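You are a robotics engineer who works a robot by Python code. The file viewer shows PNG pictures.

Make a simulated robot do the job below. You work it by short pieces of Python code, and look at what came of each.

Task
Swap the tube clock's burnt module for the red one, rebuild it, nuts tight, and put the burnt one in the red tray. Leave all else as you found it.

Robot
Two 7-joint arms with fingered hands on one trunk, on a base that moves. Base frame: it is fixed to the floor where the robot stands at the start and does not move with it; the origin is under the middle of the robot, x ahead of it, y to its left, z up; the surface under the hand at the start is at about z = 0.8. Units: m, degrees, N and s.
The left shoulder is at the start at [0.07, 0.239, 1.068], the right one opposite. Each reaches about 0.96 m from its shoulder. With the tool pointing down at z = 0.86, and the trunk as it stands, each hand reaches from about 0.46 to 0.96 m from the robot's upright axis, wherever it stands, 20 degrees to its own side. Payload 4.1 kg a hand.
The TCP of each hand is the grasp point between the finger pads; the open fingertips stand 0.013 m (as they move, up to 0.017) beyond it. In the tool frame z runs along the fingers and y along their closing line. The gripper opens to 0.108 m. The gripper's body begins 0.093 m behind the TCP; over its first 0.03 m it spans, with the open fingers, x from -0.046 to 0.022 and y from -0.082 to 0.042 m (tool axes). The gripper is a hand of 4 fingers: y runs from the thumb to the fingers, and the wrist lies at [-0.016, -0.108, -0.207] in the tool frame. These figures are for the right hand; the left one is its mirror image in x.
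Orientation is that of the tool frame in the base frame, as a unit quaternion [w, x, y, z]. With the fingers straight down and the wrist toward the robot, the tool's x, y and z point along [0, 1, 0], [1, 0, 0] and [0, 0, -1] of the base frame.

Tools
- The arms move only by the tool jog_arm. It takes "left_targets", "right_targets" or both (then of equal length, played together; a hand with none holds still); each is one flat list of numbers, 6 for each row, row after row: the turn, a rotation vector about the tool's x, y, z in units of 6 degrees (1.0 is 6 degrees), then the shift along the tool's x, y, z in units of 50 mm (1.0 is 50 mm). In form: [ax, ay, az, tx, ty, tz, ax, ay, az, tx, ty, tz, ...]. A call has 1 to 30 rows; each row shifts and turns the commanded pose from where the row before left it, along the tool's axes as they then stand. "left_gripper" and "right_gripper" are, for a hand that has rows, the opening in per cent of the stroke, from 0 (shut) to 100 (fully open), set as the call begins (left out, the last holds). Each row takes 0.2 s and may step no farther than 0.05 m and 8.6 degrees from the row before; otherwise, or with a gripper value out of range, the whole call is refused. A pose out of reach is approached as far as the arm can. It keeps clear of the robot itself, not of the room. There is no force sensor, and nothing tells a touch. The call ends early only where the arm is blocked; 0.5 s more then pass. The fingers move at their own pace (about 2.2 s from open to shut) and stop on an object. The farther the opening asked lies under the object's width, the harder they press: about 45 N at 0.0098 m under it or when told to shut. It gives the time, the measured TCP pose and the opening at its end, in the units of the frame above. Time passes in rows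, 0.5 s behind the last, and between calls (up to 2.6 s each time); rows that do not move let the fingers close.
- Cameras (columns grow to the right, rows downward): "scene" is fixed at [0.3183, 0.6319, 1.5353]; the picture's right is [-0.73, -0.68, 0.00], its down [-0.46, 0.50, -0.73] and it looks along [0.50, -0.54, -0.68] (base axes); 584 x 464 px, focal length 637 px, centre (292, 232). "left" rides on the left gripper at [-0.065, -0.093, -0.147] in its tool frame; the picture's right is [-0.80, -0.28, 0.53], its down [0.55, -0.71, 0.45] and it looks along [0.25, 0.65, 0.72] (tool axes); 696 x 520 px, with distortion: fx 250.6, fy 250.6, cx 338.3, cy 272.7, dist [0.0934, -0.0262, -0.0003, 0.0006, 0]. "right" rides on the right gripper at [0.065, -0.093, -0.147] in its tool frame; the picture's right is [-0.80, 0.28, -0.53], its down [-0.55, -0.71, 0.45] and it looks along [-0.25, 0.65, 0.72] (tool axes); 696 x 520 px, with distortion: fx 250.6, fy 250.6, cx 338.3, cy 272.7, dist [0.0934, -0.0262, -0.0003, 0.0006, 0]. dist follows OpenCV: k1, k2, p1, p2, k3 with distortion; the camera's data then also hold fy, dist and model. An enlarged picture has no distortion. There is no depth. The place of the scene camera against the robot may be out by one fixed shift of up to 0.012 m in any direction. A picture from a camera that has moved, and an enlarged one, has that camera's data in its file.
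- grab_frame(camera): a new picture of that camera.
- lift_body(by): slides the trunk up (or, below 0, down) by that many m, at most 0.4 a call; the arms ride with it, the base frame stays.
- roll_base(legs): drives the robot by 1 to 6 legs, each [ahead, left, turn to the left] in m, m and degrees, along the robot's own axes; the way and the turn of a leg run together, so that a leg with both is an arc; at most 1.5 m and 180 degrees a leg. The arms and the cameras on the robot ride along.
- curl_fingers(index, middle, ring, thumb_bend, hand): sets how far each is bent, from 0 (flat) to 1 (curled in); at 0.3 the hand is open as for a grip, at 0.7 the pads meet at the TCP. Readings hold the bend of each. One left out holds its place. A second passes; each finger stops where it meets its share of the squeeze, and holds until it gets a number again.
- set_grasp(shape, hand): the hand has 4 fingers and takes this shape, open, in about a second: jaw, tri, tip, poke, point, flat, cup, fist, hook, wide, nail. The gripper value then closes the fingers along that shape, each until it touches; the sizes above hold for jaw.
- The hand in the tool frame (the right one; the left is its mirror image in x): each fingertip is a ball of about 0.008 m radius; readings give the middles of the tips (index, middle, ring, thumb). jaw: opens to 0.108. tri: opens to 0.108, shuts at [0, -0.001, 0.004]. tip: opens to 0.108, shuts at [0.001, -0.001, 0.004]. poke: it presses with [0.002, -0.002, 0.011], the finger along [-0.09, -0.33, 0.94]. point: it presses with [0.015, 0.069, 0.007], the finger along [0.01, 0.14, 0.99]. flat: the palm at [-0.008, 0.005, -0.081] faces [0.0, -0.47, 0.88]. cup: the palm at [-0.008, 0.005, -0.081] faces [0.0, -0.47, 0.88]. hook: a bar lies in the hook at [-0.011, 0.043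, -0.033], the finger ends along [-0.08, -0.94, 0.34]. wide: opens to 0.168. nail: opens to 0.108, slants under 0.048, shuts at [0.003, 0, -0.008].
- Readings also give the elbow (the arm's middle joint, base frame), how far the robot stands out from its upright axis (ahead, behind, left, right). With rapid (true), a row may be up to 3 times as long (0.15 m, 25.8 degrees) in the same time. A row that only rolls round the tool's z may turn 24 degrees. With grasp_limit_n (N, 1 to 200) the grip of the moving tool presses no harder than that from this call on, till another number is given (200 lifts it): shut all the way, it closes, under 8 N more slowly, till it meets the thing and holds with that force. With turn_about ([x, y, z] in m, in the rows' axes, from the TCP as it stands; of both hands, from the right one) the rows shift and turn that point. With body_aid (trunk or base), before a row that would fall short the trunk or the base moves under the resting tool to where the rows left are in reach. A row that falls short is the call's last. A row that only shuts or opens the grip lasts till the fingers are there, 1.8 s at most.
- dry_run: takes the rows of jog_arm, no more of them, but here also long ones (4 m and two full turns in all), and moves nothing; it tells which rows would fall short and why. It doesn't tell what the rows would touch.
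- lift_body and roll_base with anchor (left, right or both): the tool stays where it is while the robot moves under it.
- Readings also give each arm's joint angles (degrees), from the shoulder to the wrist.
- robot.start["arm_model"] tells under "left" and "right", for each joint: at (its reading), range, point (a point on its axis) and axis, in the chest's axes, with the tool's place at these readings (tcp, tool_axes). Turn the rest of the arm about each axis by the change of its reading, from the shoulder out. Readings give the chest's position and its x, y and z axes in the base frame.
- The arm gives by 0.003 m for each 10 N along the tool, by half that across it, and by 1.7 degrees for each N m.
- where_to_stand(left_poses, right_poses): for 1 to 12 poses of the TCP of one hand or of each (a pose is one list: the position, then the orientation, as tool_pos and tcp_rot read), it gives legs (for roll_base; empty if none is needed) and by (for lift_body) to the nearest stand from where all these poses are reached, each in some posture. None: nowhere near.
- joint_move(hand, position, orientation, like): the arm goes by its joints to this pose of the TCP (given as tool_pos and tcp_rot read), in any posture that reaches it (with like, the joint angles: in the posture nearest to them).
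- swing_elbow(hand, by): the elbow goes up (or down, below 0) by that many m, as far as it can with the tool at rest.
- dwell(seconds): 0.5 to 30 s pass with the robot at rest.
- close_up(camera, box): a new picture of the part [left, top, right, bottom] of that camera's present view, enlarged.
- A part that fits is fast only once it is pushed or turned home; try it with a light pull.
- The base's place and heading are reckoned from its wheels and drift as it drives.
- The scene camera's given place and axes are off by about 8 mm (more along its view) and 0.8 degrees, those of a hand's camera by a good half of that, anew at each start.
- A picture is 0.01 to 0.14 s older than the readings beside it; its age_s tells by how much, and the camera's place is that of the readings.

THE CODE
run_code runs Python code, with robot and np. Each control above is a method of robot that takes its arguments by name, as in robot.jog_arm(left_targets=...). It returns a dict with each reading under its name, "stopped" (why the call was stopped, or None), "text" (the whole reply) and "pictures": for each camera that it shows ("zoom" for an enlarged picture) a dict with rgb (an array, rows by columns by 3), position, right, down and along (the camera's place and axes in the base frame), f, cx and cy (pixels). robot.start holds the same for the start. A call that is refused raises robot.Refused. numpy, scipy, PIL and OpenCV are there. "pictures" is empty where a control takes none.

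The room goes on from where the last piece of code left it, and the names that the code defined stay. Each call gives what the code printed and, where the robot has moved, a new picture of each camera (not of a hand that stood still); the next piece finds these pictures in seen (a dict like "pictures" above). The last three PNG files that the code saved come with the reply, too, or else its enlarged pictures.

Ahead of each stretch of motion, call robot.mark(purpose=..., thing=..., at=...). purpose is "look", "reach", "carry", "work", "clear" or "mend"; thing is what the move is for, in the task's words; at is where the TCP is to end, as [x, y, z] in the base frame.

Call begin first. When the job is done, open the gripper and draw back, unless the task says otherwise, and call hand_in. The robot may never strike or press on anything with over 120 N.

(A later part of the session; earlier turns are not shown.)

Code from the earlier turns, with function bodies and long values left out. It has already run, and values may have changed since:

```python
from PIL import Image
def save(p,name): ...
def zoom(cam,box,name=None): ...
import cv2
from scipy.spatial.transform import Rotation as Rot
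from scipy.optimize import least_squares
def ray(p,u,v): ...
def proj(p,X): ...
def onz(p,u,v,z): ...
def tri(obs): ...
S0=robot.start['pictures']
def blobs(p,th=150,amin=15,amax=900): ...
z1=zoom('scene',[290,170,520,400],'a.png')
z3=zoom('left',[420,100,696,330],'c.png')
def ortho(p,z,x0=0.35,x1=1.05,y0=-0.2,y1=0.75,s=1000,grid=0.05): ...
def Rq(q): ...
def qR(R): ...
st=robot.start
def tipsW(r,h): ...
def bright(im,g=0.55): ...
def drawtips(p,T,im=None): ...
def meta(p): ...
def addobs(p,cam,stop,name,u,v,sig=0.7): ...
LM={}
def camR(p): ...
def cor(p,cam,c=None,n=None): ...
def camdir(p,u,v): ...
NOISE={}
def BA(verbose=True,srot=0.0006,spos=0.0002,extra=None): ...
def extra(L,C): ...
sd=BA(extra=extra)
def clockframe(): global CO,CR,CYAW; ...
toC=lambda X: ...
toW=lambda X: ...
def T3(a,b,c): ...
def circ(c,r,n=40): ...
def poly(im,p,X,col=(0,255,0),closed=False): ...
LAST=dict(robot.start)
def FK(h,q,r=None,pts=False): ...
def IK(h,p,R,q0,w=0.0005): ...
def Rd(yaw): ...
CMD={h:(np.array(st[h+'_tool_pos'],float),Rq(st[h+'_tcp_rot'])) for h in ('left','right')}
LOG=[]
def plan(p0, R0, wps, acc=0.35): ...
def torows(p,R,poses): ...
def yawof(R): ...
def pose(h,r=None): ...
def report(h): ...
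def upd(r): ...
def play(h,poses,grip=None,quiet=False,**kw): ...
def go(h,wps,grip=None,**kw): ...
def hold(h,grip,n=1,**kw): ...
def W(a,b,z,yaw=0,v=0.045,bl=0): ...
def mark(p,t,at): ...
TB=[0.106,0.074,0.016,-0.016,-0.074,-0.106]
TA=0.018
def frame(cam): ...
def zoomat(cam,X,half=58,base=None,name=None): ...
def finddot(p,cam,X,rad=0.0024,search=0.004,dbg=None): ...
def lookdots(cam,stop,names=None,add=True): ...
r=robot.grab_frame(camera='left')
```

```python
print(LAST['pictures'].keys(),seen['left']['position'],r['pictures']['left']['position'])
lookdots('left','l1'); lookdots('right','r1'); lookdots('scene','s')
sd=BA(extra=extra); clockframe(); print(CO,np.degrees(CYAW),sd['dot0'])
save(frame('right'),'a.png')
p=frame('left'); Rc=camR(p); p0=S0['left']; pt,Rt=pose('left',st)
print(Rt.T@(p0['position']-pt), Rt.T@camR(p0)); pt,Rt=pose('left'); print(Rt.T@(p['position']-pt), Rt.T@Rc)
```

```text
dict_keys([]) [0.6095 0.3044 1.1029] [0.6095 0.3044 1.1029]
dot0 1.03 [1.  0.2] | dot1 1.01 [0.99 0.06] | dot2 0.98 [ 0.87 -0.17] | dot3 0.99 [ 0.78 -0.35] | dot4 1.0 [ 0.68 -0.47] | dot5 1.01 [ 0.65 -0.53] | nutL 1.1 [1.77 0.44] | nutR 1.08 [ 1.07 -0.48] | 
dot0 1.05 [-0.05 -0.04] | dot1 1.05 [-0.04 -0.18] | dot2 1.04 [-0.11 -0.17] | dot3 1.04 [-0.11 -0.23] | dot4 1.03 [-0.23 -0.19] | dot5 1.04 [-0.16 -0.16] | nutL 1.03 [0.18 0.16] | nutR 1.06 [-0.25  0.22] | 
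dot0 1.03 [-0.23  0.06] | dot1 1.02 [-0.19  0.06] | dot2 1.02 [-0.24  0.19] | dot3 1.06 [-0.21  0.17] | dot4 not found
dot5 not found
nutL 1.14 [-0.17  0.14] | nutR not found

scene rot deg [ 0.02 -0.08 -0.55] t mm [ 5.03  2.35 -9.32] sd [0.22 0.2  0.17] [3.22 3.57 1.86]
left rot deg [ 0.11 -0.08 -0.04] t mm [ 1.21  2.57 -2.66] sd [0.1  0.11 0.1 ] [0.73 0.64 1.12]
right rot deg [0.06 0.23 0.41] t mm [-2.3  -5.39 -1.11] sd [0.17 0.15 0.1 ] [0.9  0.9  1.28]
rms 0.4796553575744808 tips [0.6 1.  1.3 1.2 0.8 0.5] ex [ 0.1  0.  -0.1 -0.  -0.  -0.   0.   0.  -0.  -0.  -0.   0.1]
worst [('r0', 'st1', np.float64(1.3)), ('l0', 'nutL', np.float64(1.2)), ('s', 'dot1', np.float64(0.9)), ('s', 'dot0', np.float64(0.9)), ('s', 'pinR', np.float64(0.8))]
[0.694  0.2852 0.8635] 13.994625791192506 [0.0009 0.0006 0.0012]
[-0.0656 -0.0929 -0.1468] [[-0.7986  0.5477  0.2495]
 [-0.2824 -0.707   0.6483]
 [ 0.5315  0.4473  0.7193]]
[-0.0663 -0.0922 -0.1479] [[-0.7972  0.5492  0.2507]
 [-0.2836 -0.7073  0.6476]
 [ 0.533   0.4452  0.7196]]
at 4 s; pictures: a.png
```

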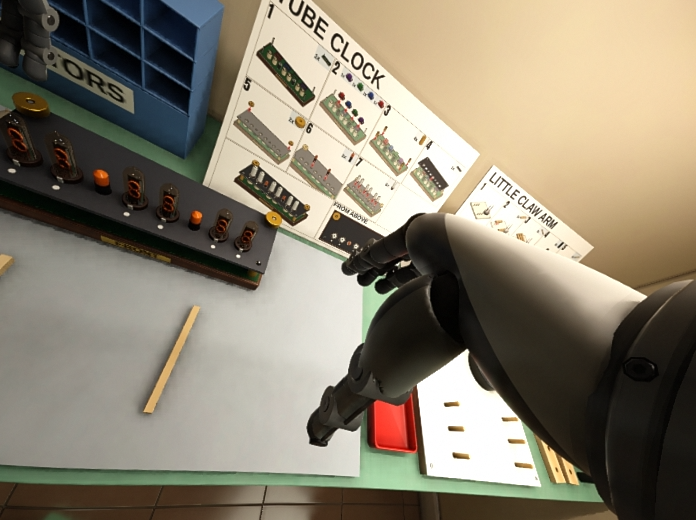

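```python
pt,Rt=pose('right',st); mr=Rt.T@(S0['right']['position']-pt); Rr=Rt.T@camR(S0['right']); print(mr,Rr)
pt,Rt=pose('left',st); ml=Rt.T@(S0['left']['position']-pt); Rl=Rt.T@camR(S0['left'])
Mx=np.diag([-1.,1,1]); m=(ml+Mx@mr)/2; Rm=(Rl+Mx@Rr@Mx)/2; U,_,V=np.linalg.svd(Rm); Rm=U@V
MOUNT={'left':(m,Rm),'right':(Mx@m,Mx@Rm@Mx)}; print(MOUNT['left'])
def toolpose(h,p=None):
    p=p or frame(h); m,Rm=MOUNT[h]; R=camR(p)@Rm.T; return p['position']-R@m,R
def rest(h='left'):
    p,R=toolpose(h); cp,cR=CMD[h]
    print(f"rest C={toC(p)} err_mm={((p-cp)@CR*1e3).round(2)} rot={(np.degrees(Rot.from_matrix(R@cR.T).as_rotvec())@CR).round(2)}"); return p,R
rest()
r=robot.dry_run(left_targets=[0]*6); print(r['text']); print(CMD['left'][0]+np.array(LAST['left_fingertips'])@CMD['left'][1].T)
T=toolpose('left'); TW=T[0]+np.array(LAST['left_fingertips'])@T[1].T; print(TW)
p=zoomat('left',TW[[0,1,3]].mean(0),half=75); Image.fromarray(drawtips(cor(p,'left'),TW[[0,1,3]])).save('a.png')
p=zoomat('right',TW[[0,1,3]].mean(0),half=70); Image.fromarray(drawtips(cor(p,'right'),TW[[0,1,3]])).save('b.png')
p=zoomat('scene',TW[[0,1,3]].mean(0),half=65); Image.fromarray(drawtips(cor(p,'scene'),TW[[0,1,3]])).save('c.png')
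```

```text
[ 0.0653 -0.0934 -0.1487] [[-0.7978 -0.5494 -0.2485]
 [ 0.2841 -0.706   0.6488]
 [-0.5318  0.447   0.7193]]
(array([-0.0655, -0.0932, -0.1477]), array([[-0.7982,  0.5485,  0.249 ],
       [-0.2832, -0.7065,  0.6486],
       [ 0.5317,  0.4471,  0.7193]]))
rest C=[0.0156 0.105  0.0917] err_mm=[-1.54 -1.12  1.83] rot=[0.12 0.07 0.05]
every row is in reach
left fingertips at the last pose, as now bent (base frame): [[0.715, 0.391, 0.95], [0.71, 0.409, 0.95], [0.669, 0.416, 1.014], [0.653, 0.387, 0.951]]
[[0.7161 0.3908 0.9498]
 [0.7111 0.4097 0.9495]
 [0.6707 0.416  1.0134]
 [0.6543 0.3878 0.9507]]
[[0.7149 0.3894 0.9515]
 [0.7098 0.4083 0.9513]
 [0.6696 0.4145 1.0153]
 [0.6531 0.3863 0.9525]]
at 4 s; pictures: scene, a.png, b.png, c.png
```

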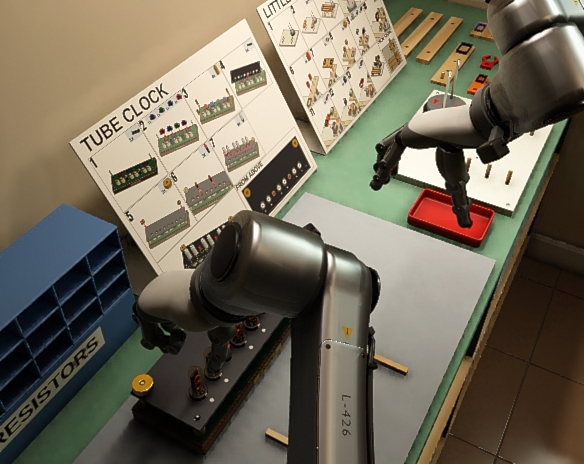

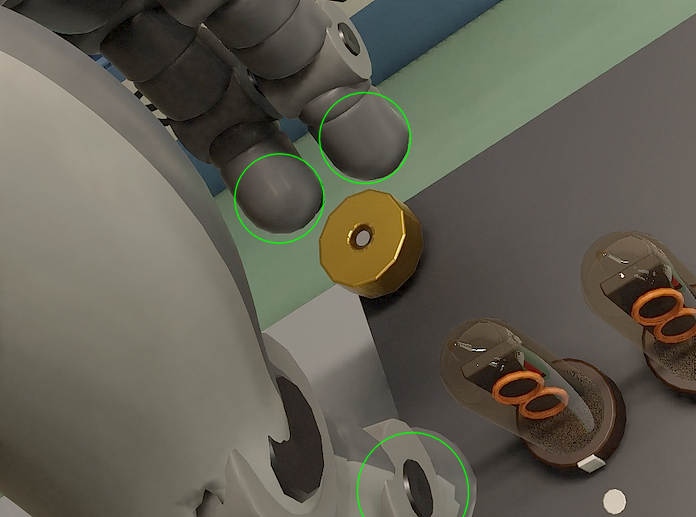

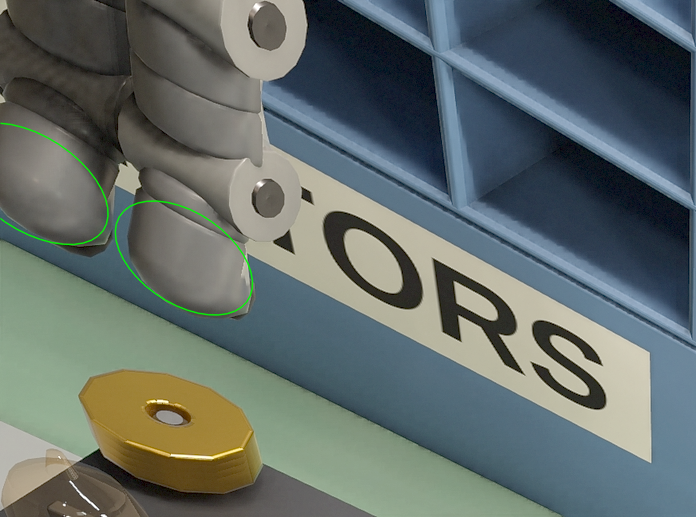

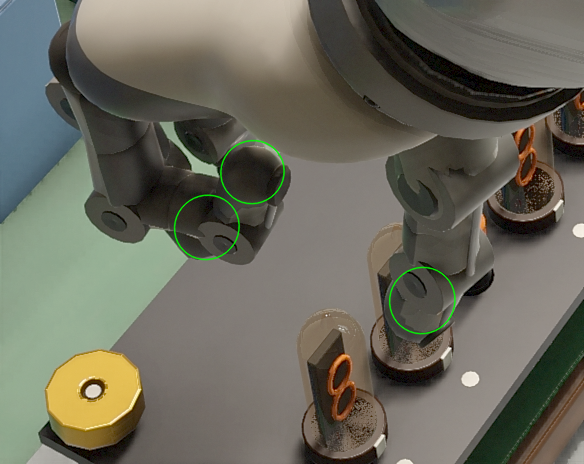

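```python
MOUNT={'left':(np.array([-0.0653,-0.0931,-0.1472]),Rm),'right':(np.array([0.0653,-0.0931,-0.1472]),Mx@Rm@Mx)}
r=go('left',[W(0.018,0.1063,0.030,v=0.025)])
rest(); lookdots('left','l2')
sd=BA(extra=extra,spos=0.0005); clockframe(); print(CO,np.degrees(CYAW),sd['dot0']); print({k:(v[3:]*1e3).round(2) for k,v in NOISE.items()})
T=rest()
def cyl(im,p,c,parts,col=(0,255,0),R=None):
    for z,r in parts:
        X=circ([0,0,z],r); poly(im,p,c+(X if R is None else X@R.T),col)
TUBE=[(0.002,0.0115),(0.007,0.0115),(0.048,0.009)]
p=zoomat('left',T[0],half=75); c=cor(p,'left',n=NOISE['l2']); im=bright(p['rgb']).copy(); cyl(im,c,toW([TA,TB[0],0]),TUBE); Image.fromarray(im).save('a.png')
p=zoomat('scene',T[0],half=55); Image.fromarray(bright(p['rgb'])).save('b.png')
```

```text
left t=5.1 C=[0.016  0.107  0.0316] yaw=0.1 err_mm(C)=[-2.   0.7  1.6] rot=[0.02 0.16 0.06] open=0.0436 stop=None
rest C=[0.0153 0.1053 0.0311] err_mm=[-2.69 -0.96  1.12] rot=[0.15 0.08 0.14]
dot0 1.06 [-1.68  0.  ] | dot1 1.05 [-1.64 -0.15] | dot2 1.03 [-1.67 -0.24] | dot3 1.03 [-1.63 -0.32] | dot4 1.04 [-1.62 -0.38] | nutL not found
nutR not found

scene rot deg [ 0.01  0.   -0.6 ] t mm [ 4.48  2.44 -7.94] sd [0.22 0.21 0.18] [3.27 3.58 2.06]
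left rot deg [ 0.04  0.06 -0.02] t mm [ 0.59  2.13 -2.35] sd [0.12 0.12 0.11] [0.75 0.68 1.24]
right rot deg [-0.05  0.2   0.36] t mm [-2.36 -5.72 -1.55] sd [0.18 0.16 0.11] [0.91 0.92 1.38]
rms 0.4670260206645178 tips [0.6 0.8 1.4 1.  1.  0.3] ex [ 0.2 -0.  -0.1 -0.  -0.   0.   0.   0.  -0.  -0.   0.   0. ]
worst [('r0', 'st1', np.float64(1.3)), ('l0', 'nutL', np.float64(1.2)), ('s', 'dot0', np.float64(0.9)), ('r0', 'dot1', np.float64(0.9)), ('s', 'pinR', np.float64(0.8))]
[0.693  0.285  0.8643] 13.986196922029093 [0.0011 0.0007 0.0013]
{'l0': array([ 0.02, -0.18,  0.22]), 'r0': array([ 0.05, -0.01,  0.06]), 'l1': array([-0.87, -0.24, -0.1 ]), 'r1': array([0.08, 0.14, 0.04]), 'l2': array([ 0.68,  0.29, -0.23])}
rest C=[0.0163 0.1053 0.0304] err_mm=[-2.69 -0.96  1.12] rot=[0.15 0.08 0.14]
at 5 s; pictures: scene, left, a.png, b.png
```

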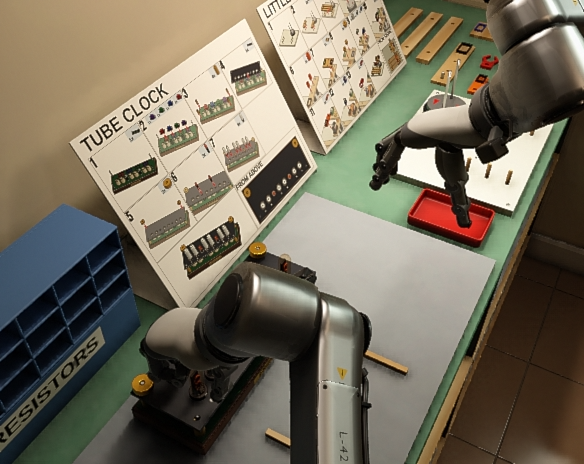

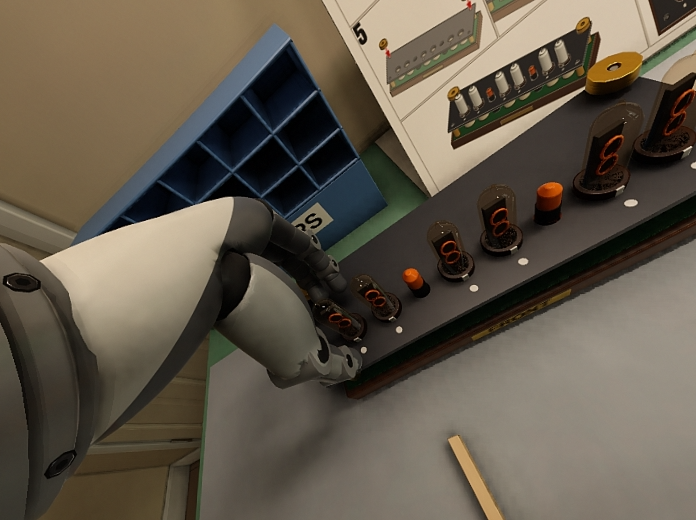

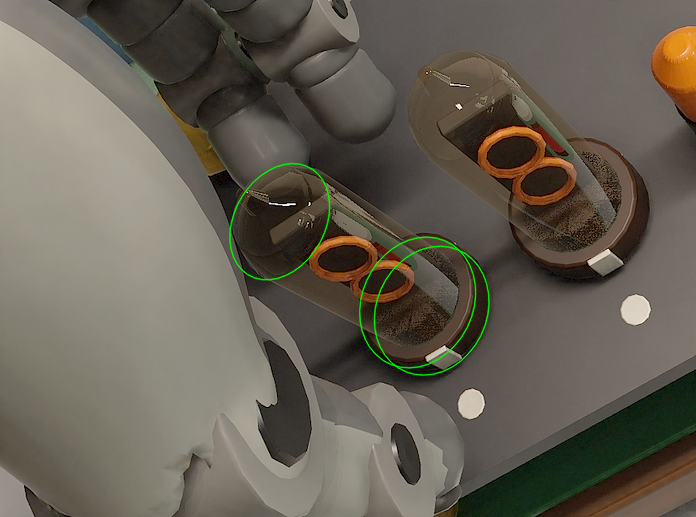

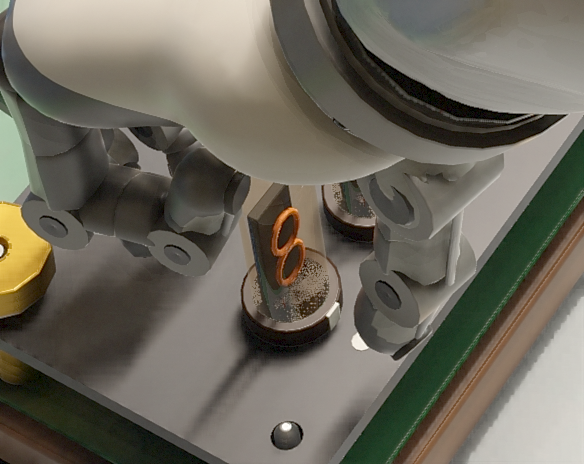

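```python
mark('work','leftmost tube',toW([TA,TB[0],0.08]))
r=hold('left',0,grasp_limit_n=15); print(LAST['left_fingertips'],LAST['left_bend'])
G0=CMD['left']; PIC={}
BOXL=[272,268,408,370]
PIC['t0grip']=zoom('left',BOXL); save(PIC['t0grip'],'a.png')
def up(h,dz,v=0.004,**kw):
    p,R=CMD[h]; return go(h,[(p+np.array([0,0,dz]),R,v)],**kw)
r=up('left',0.007,v=0.003); print(LAST['left_fingertips'])
p=zoom('left',BOXL); save(p,'b.png'); rest()
lookdots('right','x',add=False); lookdots('left','x',add=False)
p=zoom('right',[0,100,140,230]); Image.fromarray(bright(p['rgb'])).save('c.png')
```

```text
left t=6.8 C=[0.0171 0.1069 0.0309] yaw=0.1 err_mm(C)=[-1.9  0.6  1.7] rot=[0.02 0.16 0.06] open=0.011 stop=None
[[-0.0103, 0.0107, 0.0055], [0.01, 0.0105, 0.0037], [0.0272, -0.0068, -0.0616], [-0.0002, -0.0156, 0.0027]] [0.67, 0.67, 0.96, 0.65]
left t=8.0 C=[0.0186 0.1067 0.0369] yaw=0.1 err_mm(C)=[-0.4  0.5  0.7] rot=[0.   0.   0.06] open=0.0078 stop=None
[[-0.0088, 0.0121, 0.0053], [0.0092, 0.0103, 0.0041], [0.0269, -0.0045, -0.0706], [-0.0005, -0.0129, 0.0032]]
rest C=[0.0174 0.1049 0.0373] err_mm=[-1.61 -1.31  1.08] rot=[ 0.01 -0.06  0.2 ]
dot0 1.05 [ 0.07 -0.04] | dot1 1.04 [ 0.03 -0.07] | dot2 1.04 [-0.03 -0.07] | dot3 1.03 [-0.03 -0.07] | dot4 1.02 [-0.16 -0.06] | dot5 1.03 [-0.21 -0.02] | nutL not found
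nutR 1.09 [-0.33 -0.04] | 
dot0 1.04 [-0.8  -0.74] | dot1 1.03 [-0.74 -0.75] | dot2 1.01 [-0.67 -0.73] | dot3 1.01 [-0.59 -0.77] | dot4 1.03 [-0.52 -0.85] | nutL not found
nutR not found
at 8 s; pictures: scene, left, a.png, b.png, c.png
```

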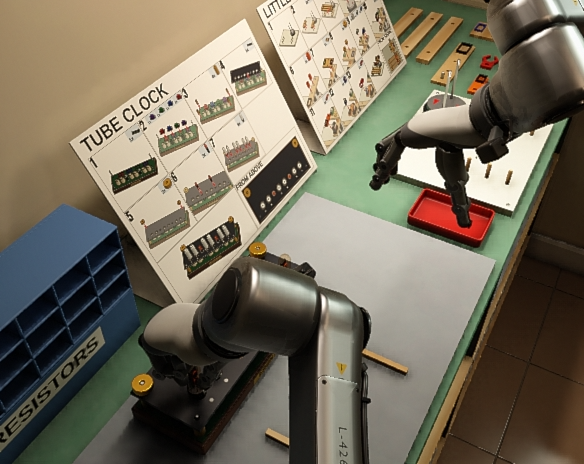

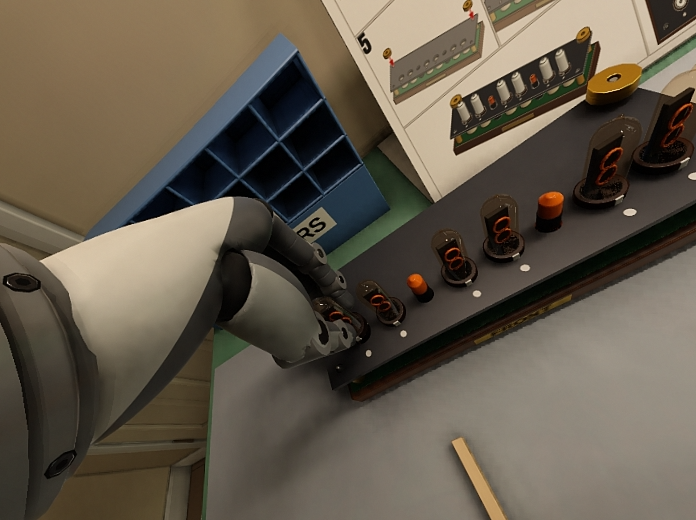

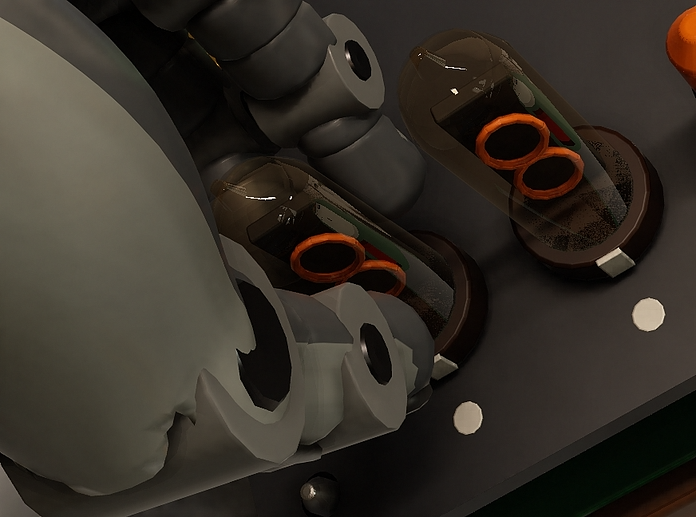

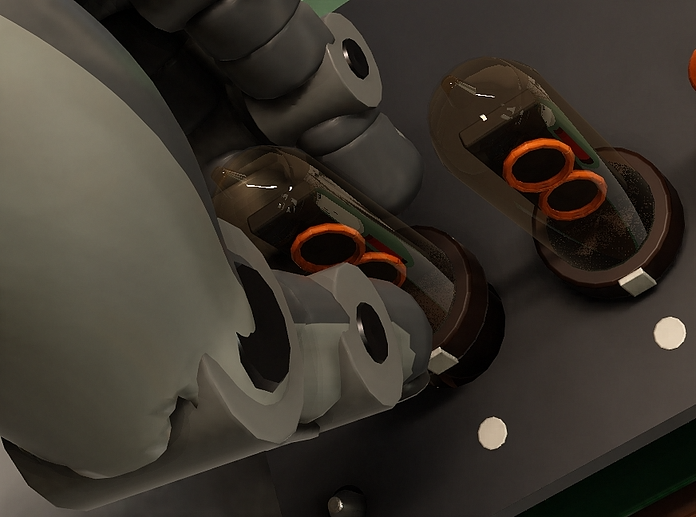

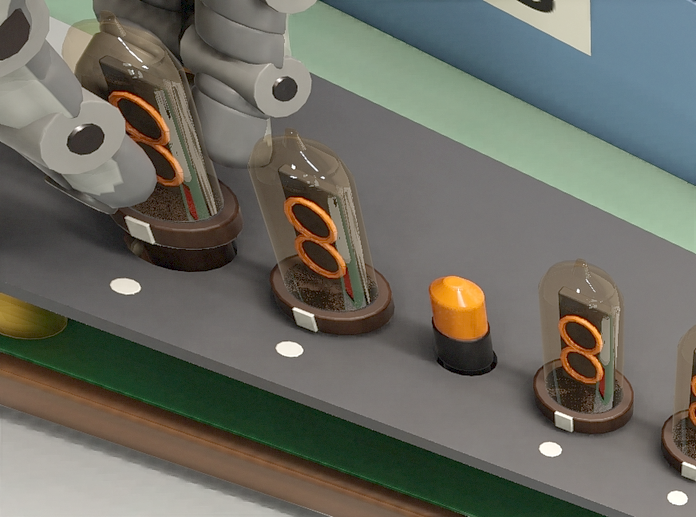

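```python
r=up('left',0.038,v=0.015); print(LAST['left_fingertips'])
p=zoom('left',[290,270,426,372]); PIC['t0up']=p; Image.fromarray(bright(p['rgb'])).save('a.png'); T=rest()
p=zoom('right',[0,50,140,200]); PIC['t0upR']=p; Image.fromarray(bright(p['rgb'])).save('b.png')
p=zoomat('scene',toW([TA,TB[0],0.03]),half=50); PIC['t0upS']=p; Image.fromarray(bright(p['rgb'])).save('c.png')
```

```text
left t=9.1 C=[0.0167 0.1061 0.0731] yaw=0.1 err_mm(C)=[-2.3 -0.1 -1.1] rot=[0.02 0.16 0.06] open=0.0077 stop=None
[[-0.0097, 0.0128, 0.0052], [0.0092, 0.0103, 0.0041], [0.0268, -0.004, -0.0704], [-0.0005, -0.0129, 0.0032]]
rest C=[0.018  0.1068 0.075 ] err_mm=[-0.96  0.6   0.71] rot=[ 0.18 -0.02  0.22]
at 9 s; pictures: scene, left, a.png, b.png, c.png
```

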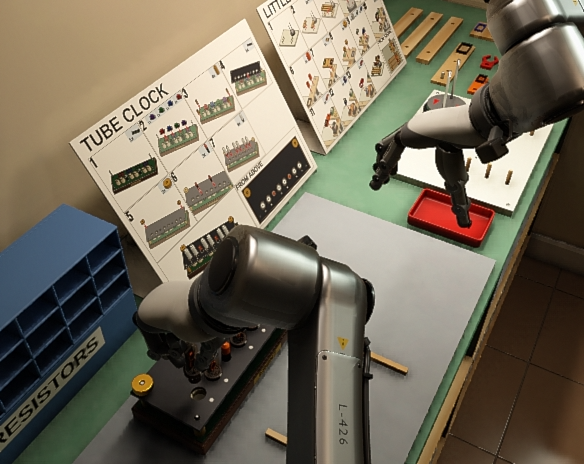

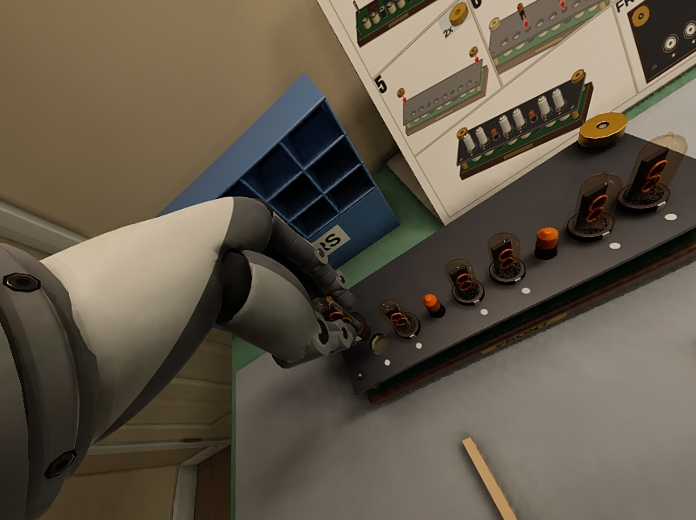

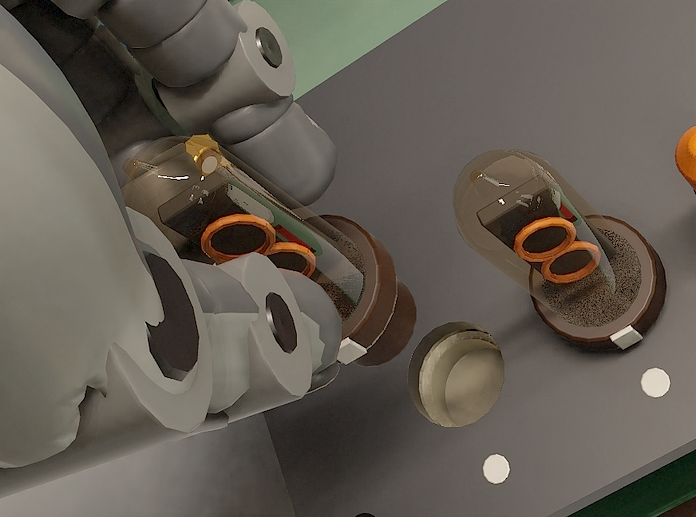

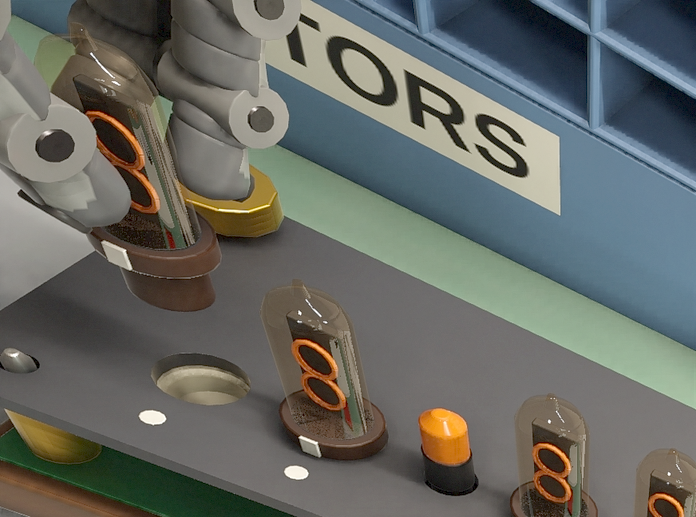

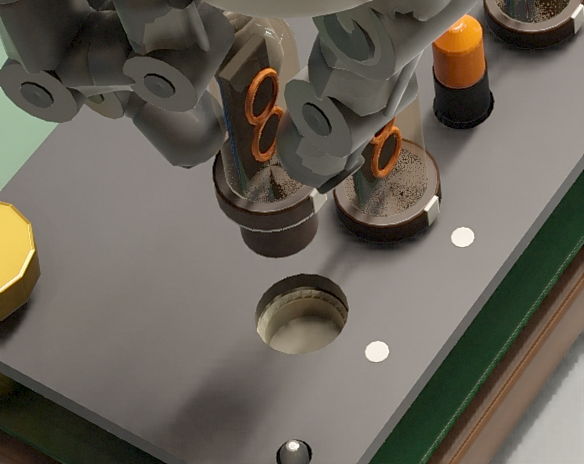

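```python
RAD={}
def fixcam(cam,names=None,verbose=True,stop=None):
    base=frame(cam); ob=[]; H,Wd=base['rgb'].shape[:2]; cb=cor(base,cam)
    for n in names or [f'dot{i}' for i in range(6)]:
        uv=proj(cb,LM[n]); dd=LM[n]-cb['position']
        if not(8<uv[0]<Wd-8 and 8<uv[1]<H-8) or dd@cb['along']<0.45*np.linalg.norm(dd): continue
        p=zoomat(cam,LM[n],base=base); b=finddot(p,cam,LM[n],rad=0.0024 if n.startswith('dot') else 0.0019)
        if b is None: continue
        ob.append((p,n,b[0]))
        if stop: addobs(p,cam,stop,n,*b[0],0.5 if n.startswith('dot') else 1.0)
    def f(x):
        rs=[]
        for p,n,uv in ob:
            o,d=ray(cor(p,cam,n=x),*uv); rs.append(np.cross(LM[n]-o,d)/0.00008)
        return np.concatenate(rs+[x[:3]/0.0012,x[3:]/0.0008])
    s=least_squares(f,np.zeros(6),x_scale=0.001,loss='soft_l1',f_scale=2)
    if verbose: print(cam,'fix',len(ob),'dots; rot',np.degrees(s.x[:3]).round(2),'mm',(s.x[3:]*1e3).round(2),'res',np.abs(s.fun[:-6]).max().round(1) if ob else None)
    return s.x
def truepose(h='left',**kw):
    n=fixcam(h,**kw); p,R=toolpose(h); c=frame(h)['position']; Rn=Rot.from_rotvec(n[:3]).as_matrix()
    p=c+n[3:]+Rn@(p-c); R=Rn@R; cp,cR=CMD[h]
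    print(f"true C={toC(p)} err_mm={((p-cp)@CR*1e3).round(2)} rot={(np.degrees(Rot.from_matrix(R@cR.T).as_rotvec())@CR).round(2)}"); return p,R,n
tp,tR,nL=truepose(stop='l3'); nR=fixcam('right'); nS=fixcam('scene')
cL,cRr,cS=cor(PIC['t0up'],'left',n=nL),cor(PIC['t0upR'],'right',n=nR),cor(PIC['t0upS'],'scene',n=nS)
X,e=tri([(cL,133,163),(cRr,78,29)]); print('nib',toC(X),e)
X,e=tri([(cL,351,350),(cRr,117,255),(cS,319,203)]); print('tab',toC(X),e)
def circdist(p,uv,c,ax,r):
    o,d=ray(p,*uv); t=((c-o)@ax)/(d@ax); q=o+t*d-c; n=q/np.linalg.norm(q); tg=np.cross(ax,n); s=np.cross(d,tg); s/=np.linalg.norm(s)
    return (np.linalg.norm(q)-r)*abs(n@s)
def fitcircle(obs,c0,r0,ax=np.array([0,0,1.]),fixr=False):
    f=lambda x:np.array([circdist(p,uv,x[:3],ax,r0 if fixr else x[3]) for p,uvs in obs for uv in uvs]+[(x[3]-r0)*0.01])
    s=least_squares(f,np.r_[c0,r0],x_scale=0.001); return s.x[:3],s.x[3],np.abs(s.fun).max()
c,r_,e=fitcircle([(cL,[(416,310),(411,335),(398,353),(380,364),(412,293)]),(cRr,[(215,298),(205,308),(185,311),(160,307),(140,299)]),(cS,[(243,242),(255,253),(275,258),(297,254),(313,241)])],toW([TA,TB[0],0.03]),0.0075); print('plug bottom',toC(c),r_,e)
c,r_,e=fitcircle([(cL,[(409,380),(420,343),(455,322),(490,335),(505,370),(490,410),(455,427),(425,414)]),(cRr,[(150,370),(180,353),(225,362),(250,388),(222,405),(175,396)]),(cS,[(256,320),(275,283),(310,274),(348,303),(330,343),(295,354)])],toW([TA,TB[0],0.0]),0.0095); print('hole',toC(c),r_,e)
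```

```text
left fix 6 dots; rot [-0.04 -0.01 -0.05] mm [ 0.16 -1.07 -0.18] res 0.8
true C=[0.018  0.1056 0.0747] err_mm=[-1.02 -0.66  0.47] rot=[ 0.14 -0.02  0.17]
right fix 6 dots; rot [-0.03 -0.02  0.05] mm [0.09 0.06 0.14] res 0.6
scene fix 4 dots; rot [-0.03  0.01  0.03] mm [-0.3   0.15  0.19] res 0.4
nib [0.0212 0.1048 0.1006] [0.0001 0.0001]
tab [0.0096 0.1061 0.0474] [0.0005 0.0007 0.0007]
plug bottom [0.0209 0.1062 0.0311] 0.008127244275864287 0.0002836152673014113
hole [ 0.0189  0.1059 -0.0003] 0.009633779277942794 0.0004745634795239281
at 9 s; pictures: 152_zoom.png, 153_zoom.png, 154_zoom.png
```

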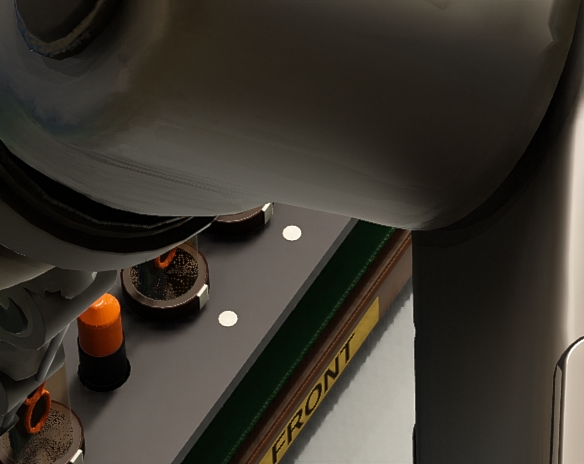

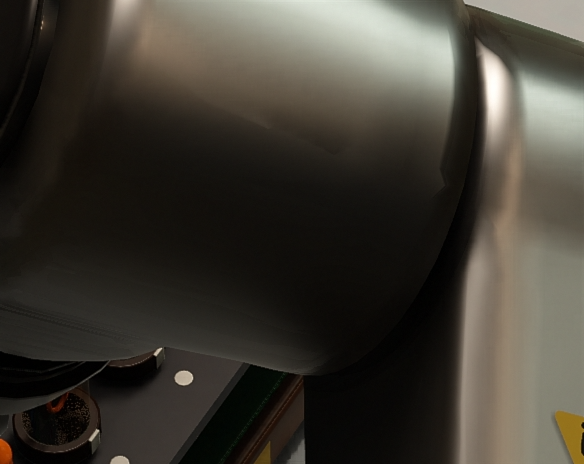

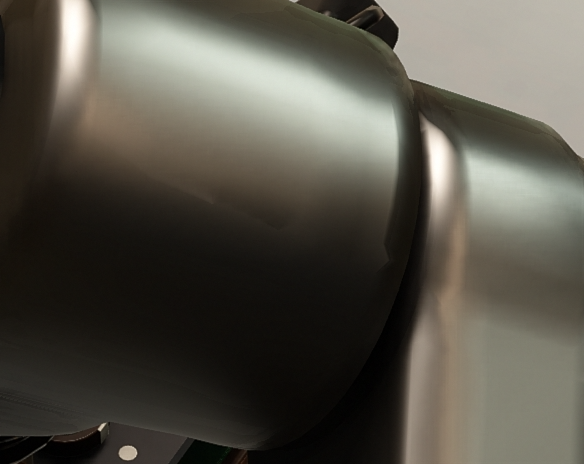

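```python
sd=BA(extra=extra,spos=0.0006,srot=0.001); clockframe(); print(CO,np.degrees(CYAW))
c1,c3=cor(z1,'scene'),cor(z3,'left',n=NOISE['l0'])
for a,b in (((135,346),(330,164)),((294,414),(561,229))):
    X,e=tri([(c1,*a),(c3,*b)]); print(toC(X),e)
print(toC(LM['st1']),toC(LM['matc']))
pl=zoomat('left',toW([-0.065,0.087,-0.052]),half=58,name='a.png'); ps=zoomat('scene',toW([-0.065,0.087,-0.052]),half=45,name='b.png')
```

```text
scene rot deg [ 0.02 -0.03 -0.64] t mm [ 5.06  2.53 -7.96] sd [0.23 0.21 0.18] [3.32 3.6  2.14]
left rot deg [ 0.02  0.06 -0.05] t mm [ 0.67  2.11 -2.82] sd [0.13 0.13 0.11] [0.77 0.71 1.3 ]
right rot deg [-0.02  0.17  0.33] t mm [-2.25 -5.62 -1.85] sd [0.19 0.16 0.12] [0.92 0.94 1.41]
rms 0.4529909079786056 tips [0.6 0.9 1.3 1.  0.9 0.4] ex [ 0.2 -0.  -0.1 -0.1 -0.  -0.   0.   0.  -0.  -0.   0.   0. ]
worst [('r0', 'st1', np.float64(1.3)), ('l0', 'nutL', np.float64(1.2)), ('s', 'dot0', np.float64(0.9)), ('r0', 'dot1', np.float64(0.8)), ('s', 'pinR', np.float64(0.8))]
[0.6926 0.2851 0.8647] 14.044158019750604
[-0.0653 -0.0802 -0.0556] [0.0003 0.0003]
[-0.1834 -0.084  -0.0583] [0. 0.]
[-0.0647 -0.0887 -0.0483] [-0.2278 -0.3595 -0.0572]
at 9 s; pictures: a.png, b.png
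```

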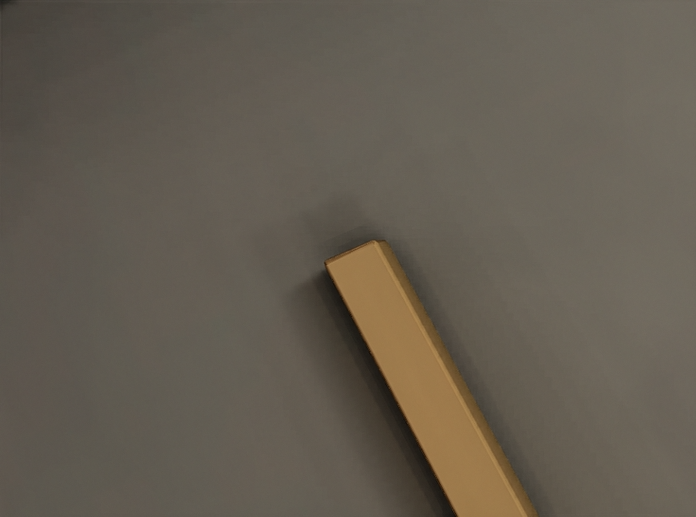

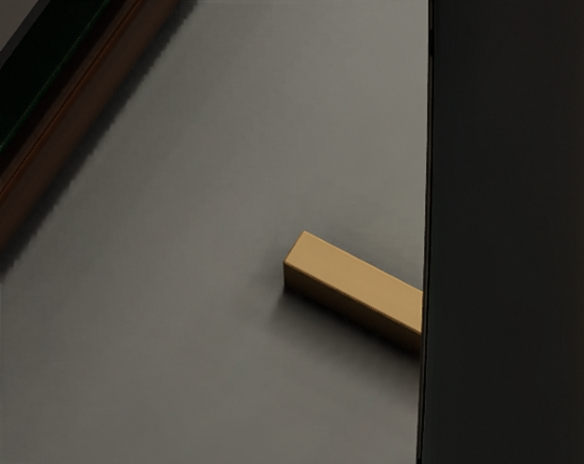

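```python
import os,sys
def quietzoom(): pass
PARK=[(0.06,0.32),(0.06,0.275),(0.06,0.23),(-0.025,0.32),(-0.025,0.275),(-0.025,0.23)]
a,b=PARK[0]
mark('carry','leftmost tube',toW([a,b,-0.015]))
r=go('left',[W(a,b,0.075,bl=0.05),W(a,b,-0.005,v=0.03),W(a,b,-0.0155,v=0.004)])
rest(); print(LAST['left_fingertips'])
p=zoom('left',[290,270,426,372]); PIC['t0down']=p
def side(*ims,name='a.png'): Image.fromarray(np.hstack([bright(i['rgb']) if isinstance(i,dict) else i for i in ims])).save(name)
side(PIC['t0up'],p)
```

```text
left t=11.8 C=[ 0.0585  0.3229 -0.0142] yaw=0.0 err_mm(C)=[-1.5  2.9  1.3] rot=[ 0.07 -0.09  0.01] open=0.0085 stop=None
rest C=[ 0.0591  0.322  -0.0122] err_mm=[-0.94  2.    3.29] rot=[ 0.17 -0.12  0.1 ]
[[-0.0105, 0.0102, 0.0045], [0.0092, 0.0103, 0.0041], [0.0268, -0.004, -0.0704], [-0.0005, -0.0129, 0.0032]]
at 12 s; pictures: scene, left, a.png
```

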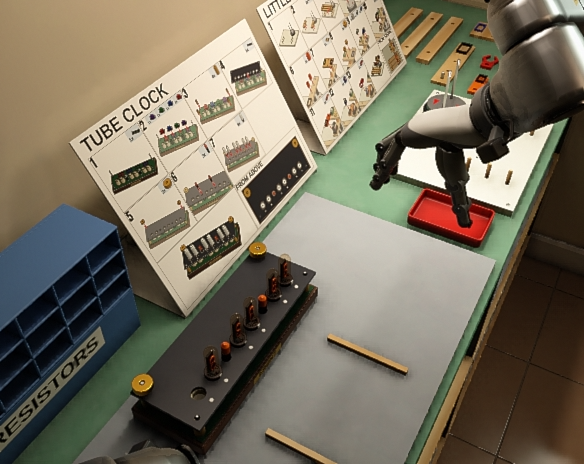

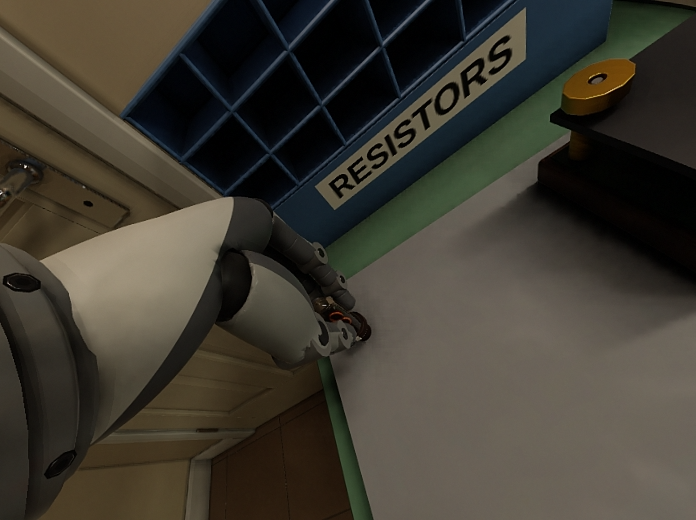

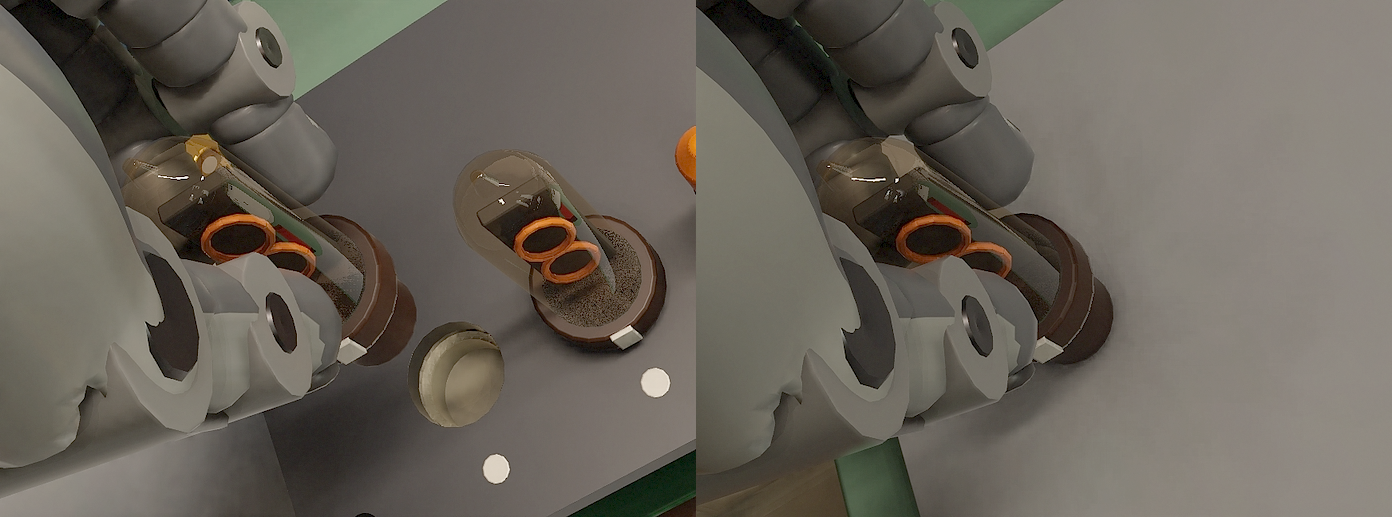

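```python
PARKCMD={0:CMD['left']}; GRIPCMD={0:G0}
mark('clear','leftmost tube',toW([a,b,0.05]))
r=hold('left',38)
p=zoom('left',[290,270,426,372]); PIC['t0rel']=p; side(PIC['t0down'],p)
```

```text
left t=13.4 C=[ 0.0585  0.3236 -0.0147] yaw=0.0 err_mm(C)=[-1.5  3.6  0.8] rot=[0.02 0.16 0.01] open=0.0402 stop=None
at 13 s; pictures: scene, left, a.png
```

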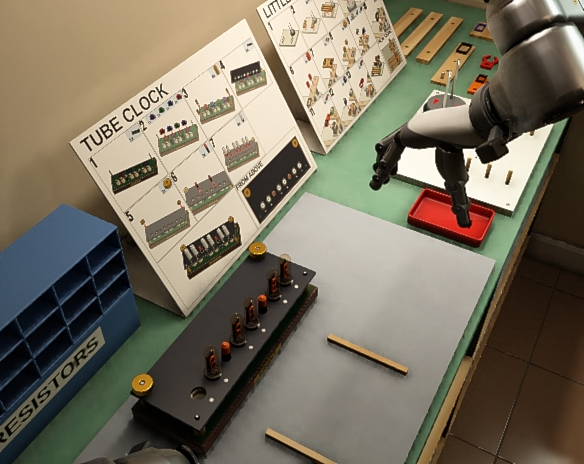

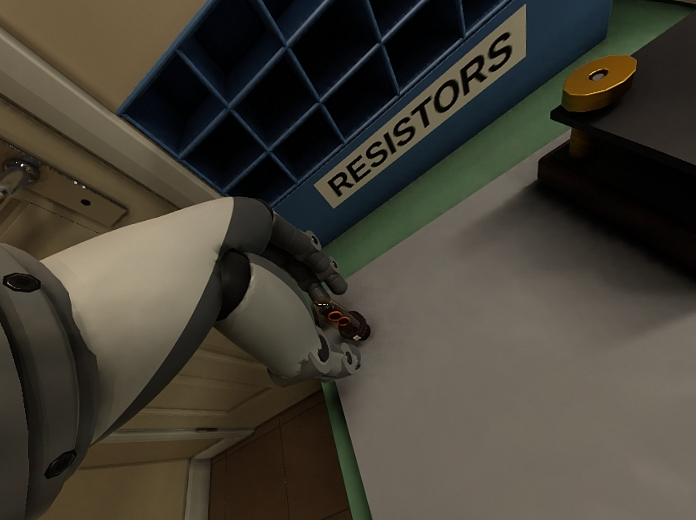

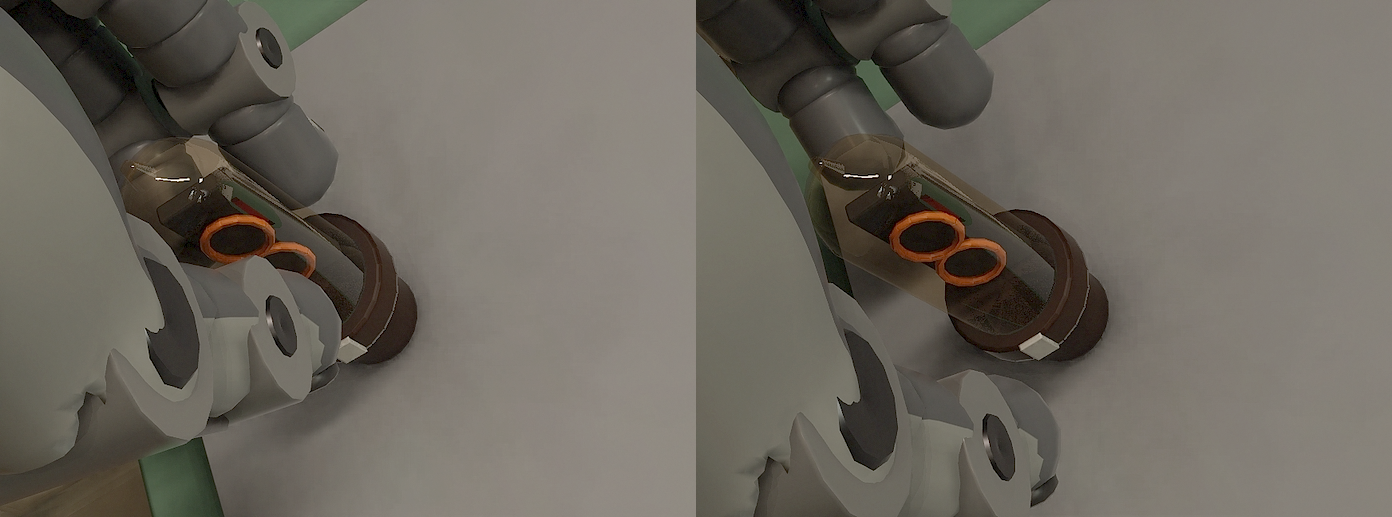

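```python
def C(h='left'): return toC(CMD[h][0])
ERRS=[]
def measure(h='left',**kw):
    p,R,n=truepose(h,**kw); e=(p-CMD[h][0])@CR; ERRS.append((C(h),e)); return e
def blank(): Image.fromarray(np.zeros((8,8,3),np.uint8)).save('a.png')
GA=0.0160
def reach_tube(i):
    mark('reach',f'tube {i+1}',toW([GA,TB[i],0.031])); c=C()
    go('left',[W(c[0],c[1],0.075,bl=0.04),W(GA+0.0015,TB[i],0.085,bl=0.03),W(GA+0.0015,TB[i],0.066)],grip=38)
    e=measure(stop=f'lp{i}')
    go('left',[W(GA-e[0],TB[i]-0.0003-e[1],0.0305-e[2],v=0.025)])
    e=measure(stop=f'lg{i}')
reach_tube(1)
p=zoom('left',[290,270,426,372]); PIC['t1pre']=p; side(PIC['t0rel'],p)
```

```text
left t=15.8 C=[0.0166 0.0739 0.0693] yaw=0.0 err_mm(C)=[-0.9 -0.1  3.3] rot=[0.02 0.16 0.01] open=0.0401 stop=None
left fix 6 dots; rot [-0.02  0.02 -0.06] mm [-0.7  -0.7   0.05] res 0.4
true C=[0.0184 0.0724 0.0694] err_mm=[ 0.95 -1.58  3.44] rot=[0.21 0.03 0.19]
left t=16.9 C=[0.0152 0.0766 0.0289] yaw=0.0 err_mm(C)=[0.1 1.4 1.8] rot=[0.02 0.16 0.01] open=0.0401 stop=None
left fix 5 dots; rot [-0.01  0.01  0.02] mm [-0.42 -0.54  0.37] res 0.4
true C=[0.0162 0.0753 0.029 ] err_mm=[1.15 0.02 1.89] rot=[0.12 0.03 0.12]
at 17 s; pictures: scene, left, a.png
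```

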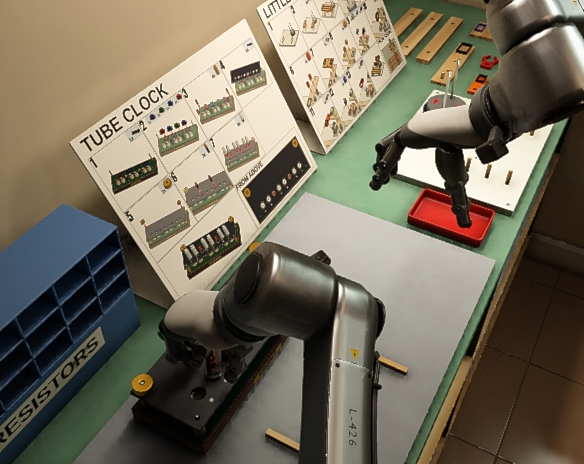

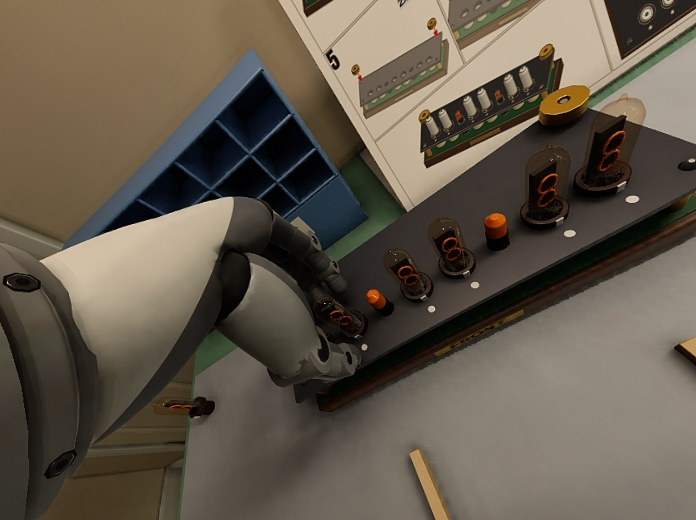

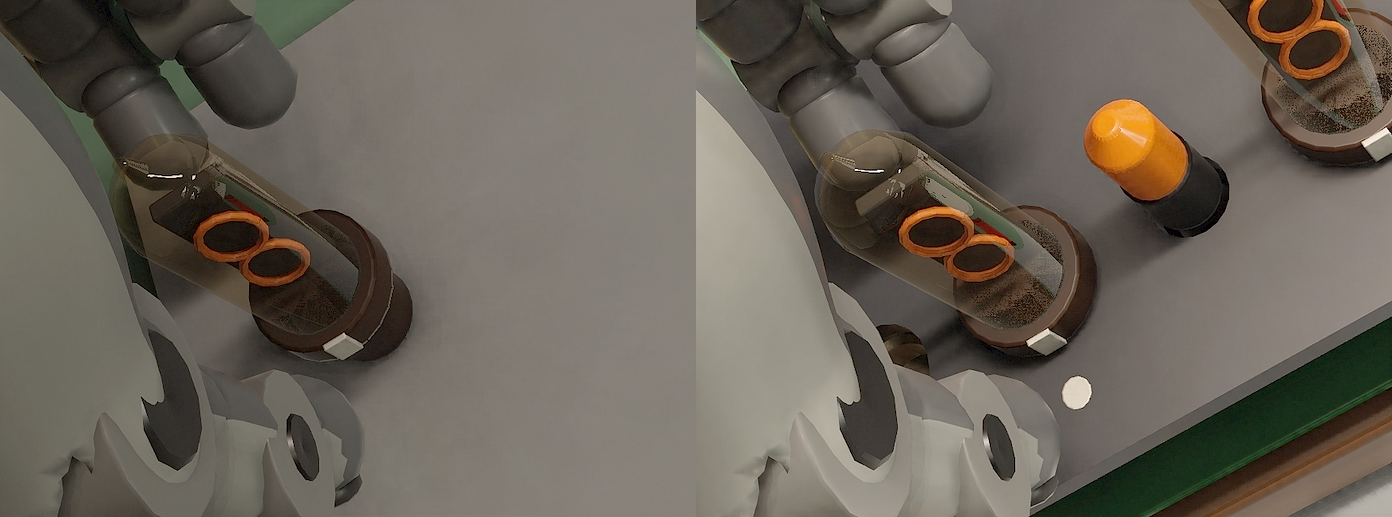

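```python
def cmdcheck(h='left'):
    ds=[]; rng=np.random.default_rng(0)
    for k in range(8):
        t=rng.uniform(-0.02,0.02,3)
        r=robot.dry_run(**{h+'_targets':[0,0,0]+[float(x) for x in t]}); T=np.array(r[h+' fingertips at the last pose, as now bent (base frame)'])
        p,R=CMD[h]; ds.append(T-(p+R@t*0.05+np.array(LAST[h+'_fingertips'])@R.T))
    print('cmd-CMD (C, mm)',(np.mean(ds,0)@CR*1e3).round(2))
cmdcheck()
e=measure()
print(LAST['text'])
```

```text
cmd-CMD (C, mm) [[-1.25 -0.39  0.36]
 [-1.18  0.43  0.16]
 [-1.2   0.38  0.86]
 [-0.97 -0.74 -0.14]]
left fix 5 dots; rot [-0.01  0.01  0.02] mm [-0.42 -0.54  0.37] res 0.4
true C=[0.0162 0.0753 0.029 ] err_mm=[1.15 0.02 1.89] rot=[0.12 0.03 0.12]
clock: 16.9
left_tool_pos: [0.6887, 0.3631, 0.8936]
left_tcp_rot: [-0.001, 0.615, 0.788, -0.001]
left_opening: 0.0401
left_shape: tri
left_bend: [0.55, 0.55, 0.95, 0.55]
left_fingertips: [[-0.0085, 0.0282, 0.0039], [0.0086, 0.0281, 0.0037], [0.0266, -0.0081, -0.0596], [0.0029, -0.0291, 0.0024]]
left_joint angles: [48.5, 63.8, -37.7, 110.9, 47.9, -86.2, 62.0]
left_elbow: [0.3102, 0.5384, 0.9975]
right_tool_pos: [0.6058, 0.0765, 1.0258]
right_tcp_rot: [0.0, 0.707, 0.707, -0.001]
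right_opening: 0.1073
right_shape: jaw
right_bend: [0.3, 0.3, 0.3, 0.3]
right_fingertips: [[0.0093, 0.0604, 0.0041], [-0.0103, 0.0624, 0.0036], [-0.0275, 0.062, 0.0], [-0.0081, -0.0619, 0.0015]]
right_joint angles: [100.1, 31.0, -62.3, 88.2, -113.3, 95.0, -105.2]
right_elbow: [0.4636, -0.2694, 1.1899]
left joints allow a turn about the tool's z of: [160.0, -120.0]
trunk travel left (down, up): [-0.575, 0.365]
robot x, y, heading: [0.0038, 0.0029, -0.2]
stands out: [0.754, 0.289, 0.622, 0.335]
chest position: [0.0049, 0.0021, 1.0692]
chest axes: [[1.0, 0.0, -0.0045], [0.0, 1.0, -0.0016], [0.0045, 0.0016, 1.0]]
at 17 s; pictures: scene, 200_zoom.png, 201_zoom.png, 202_zoom.png
```

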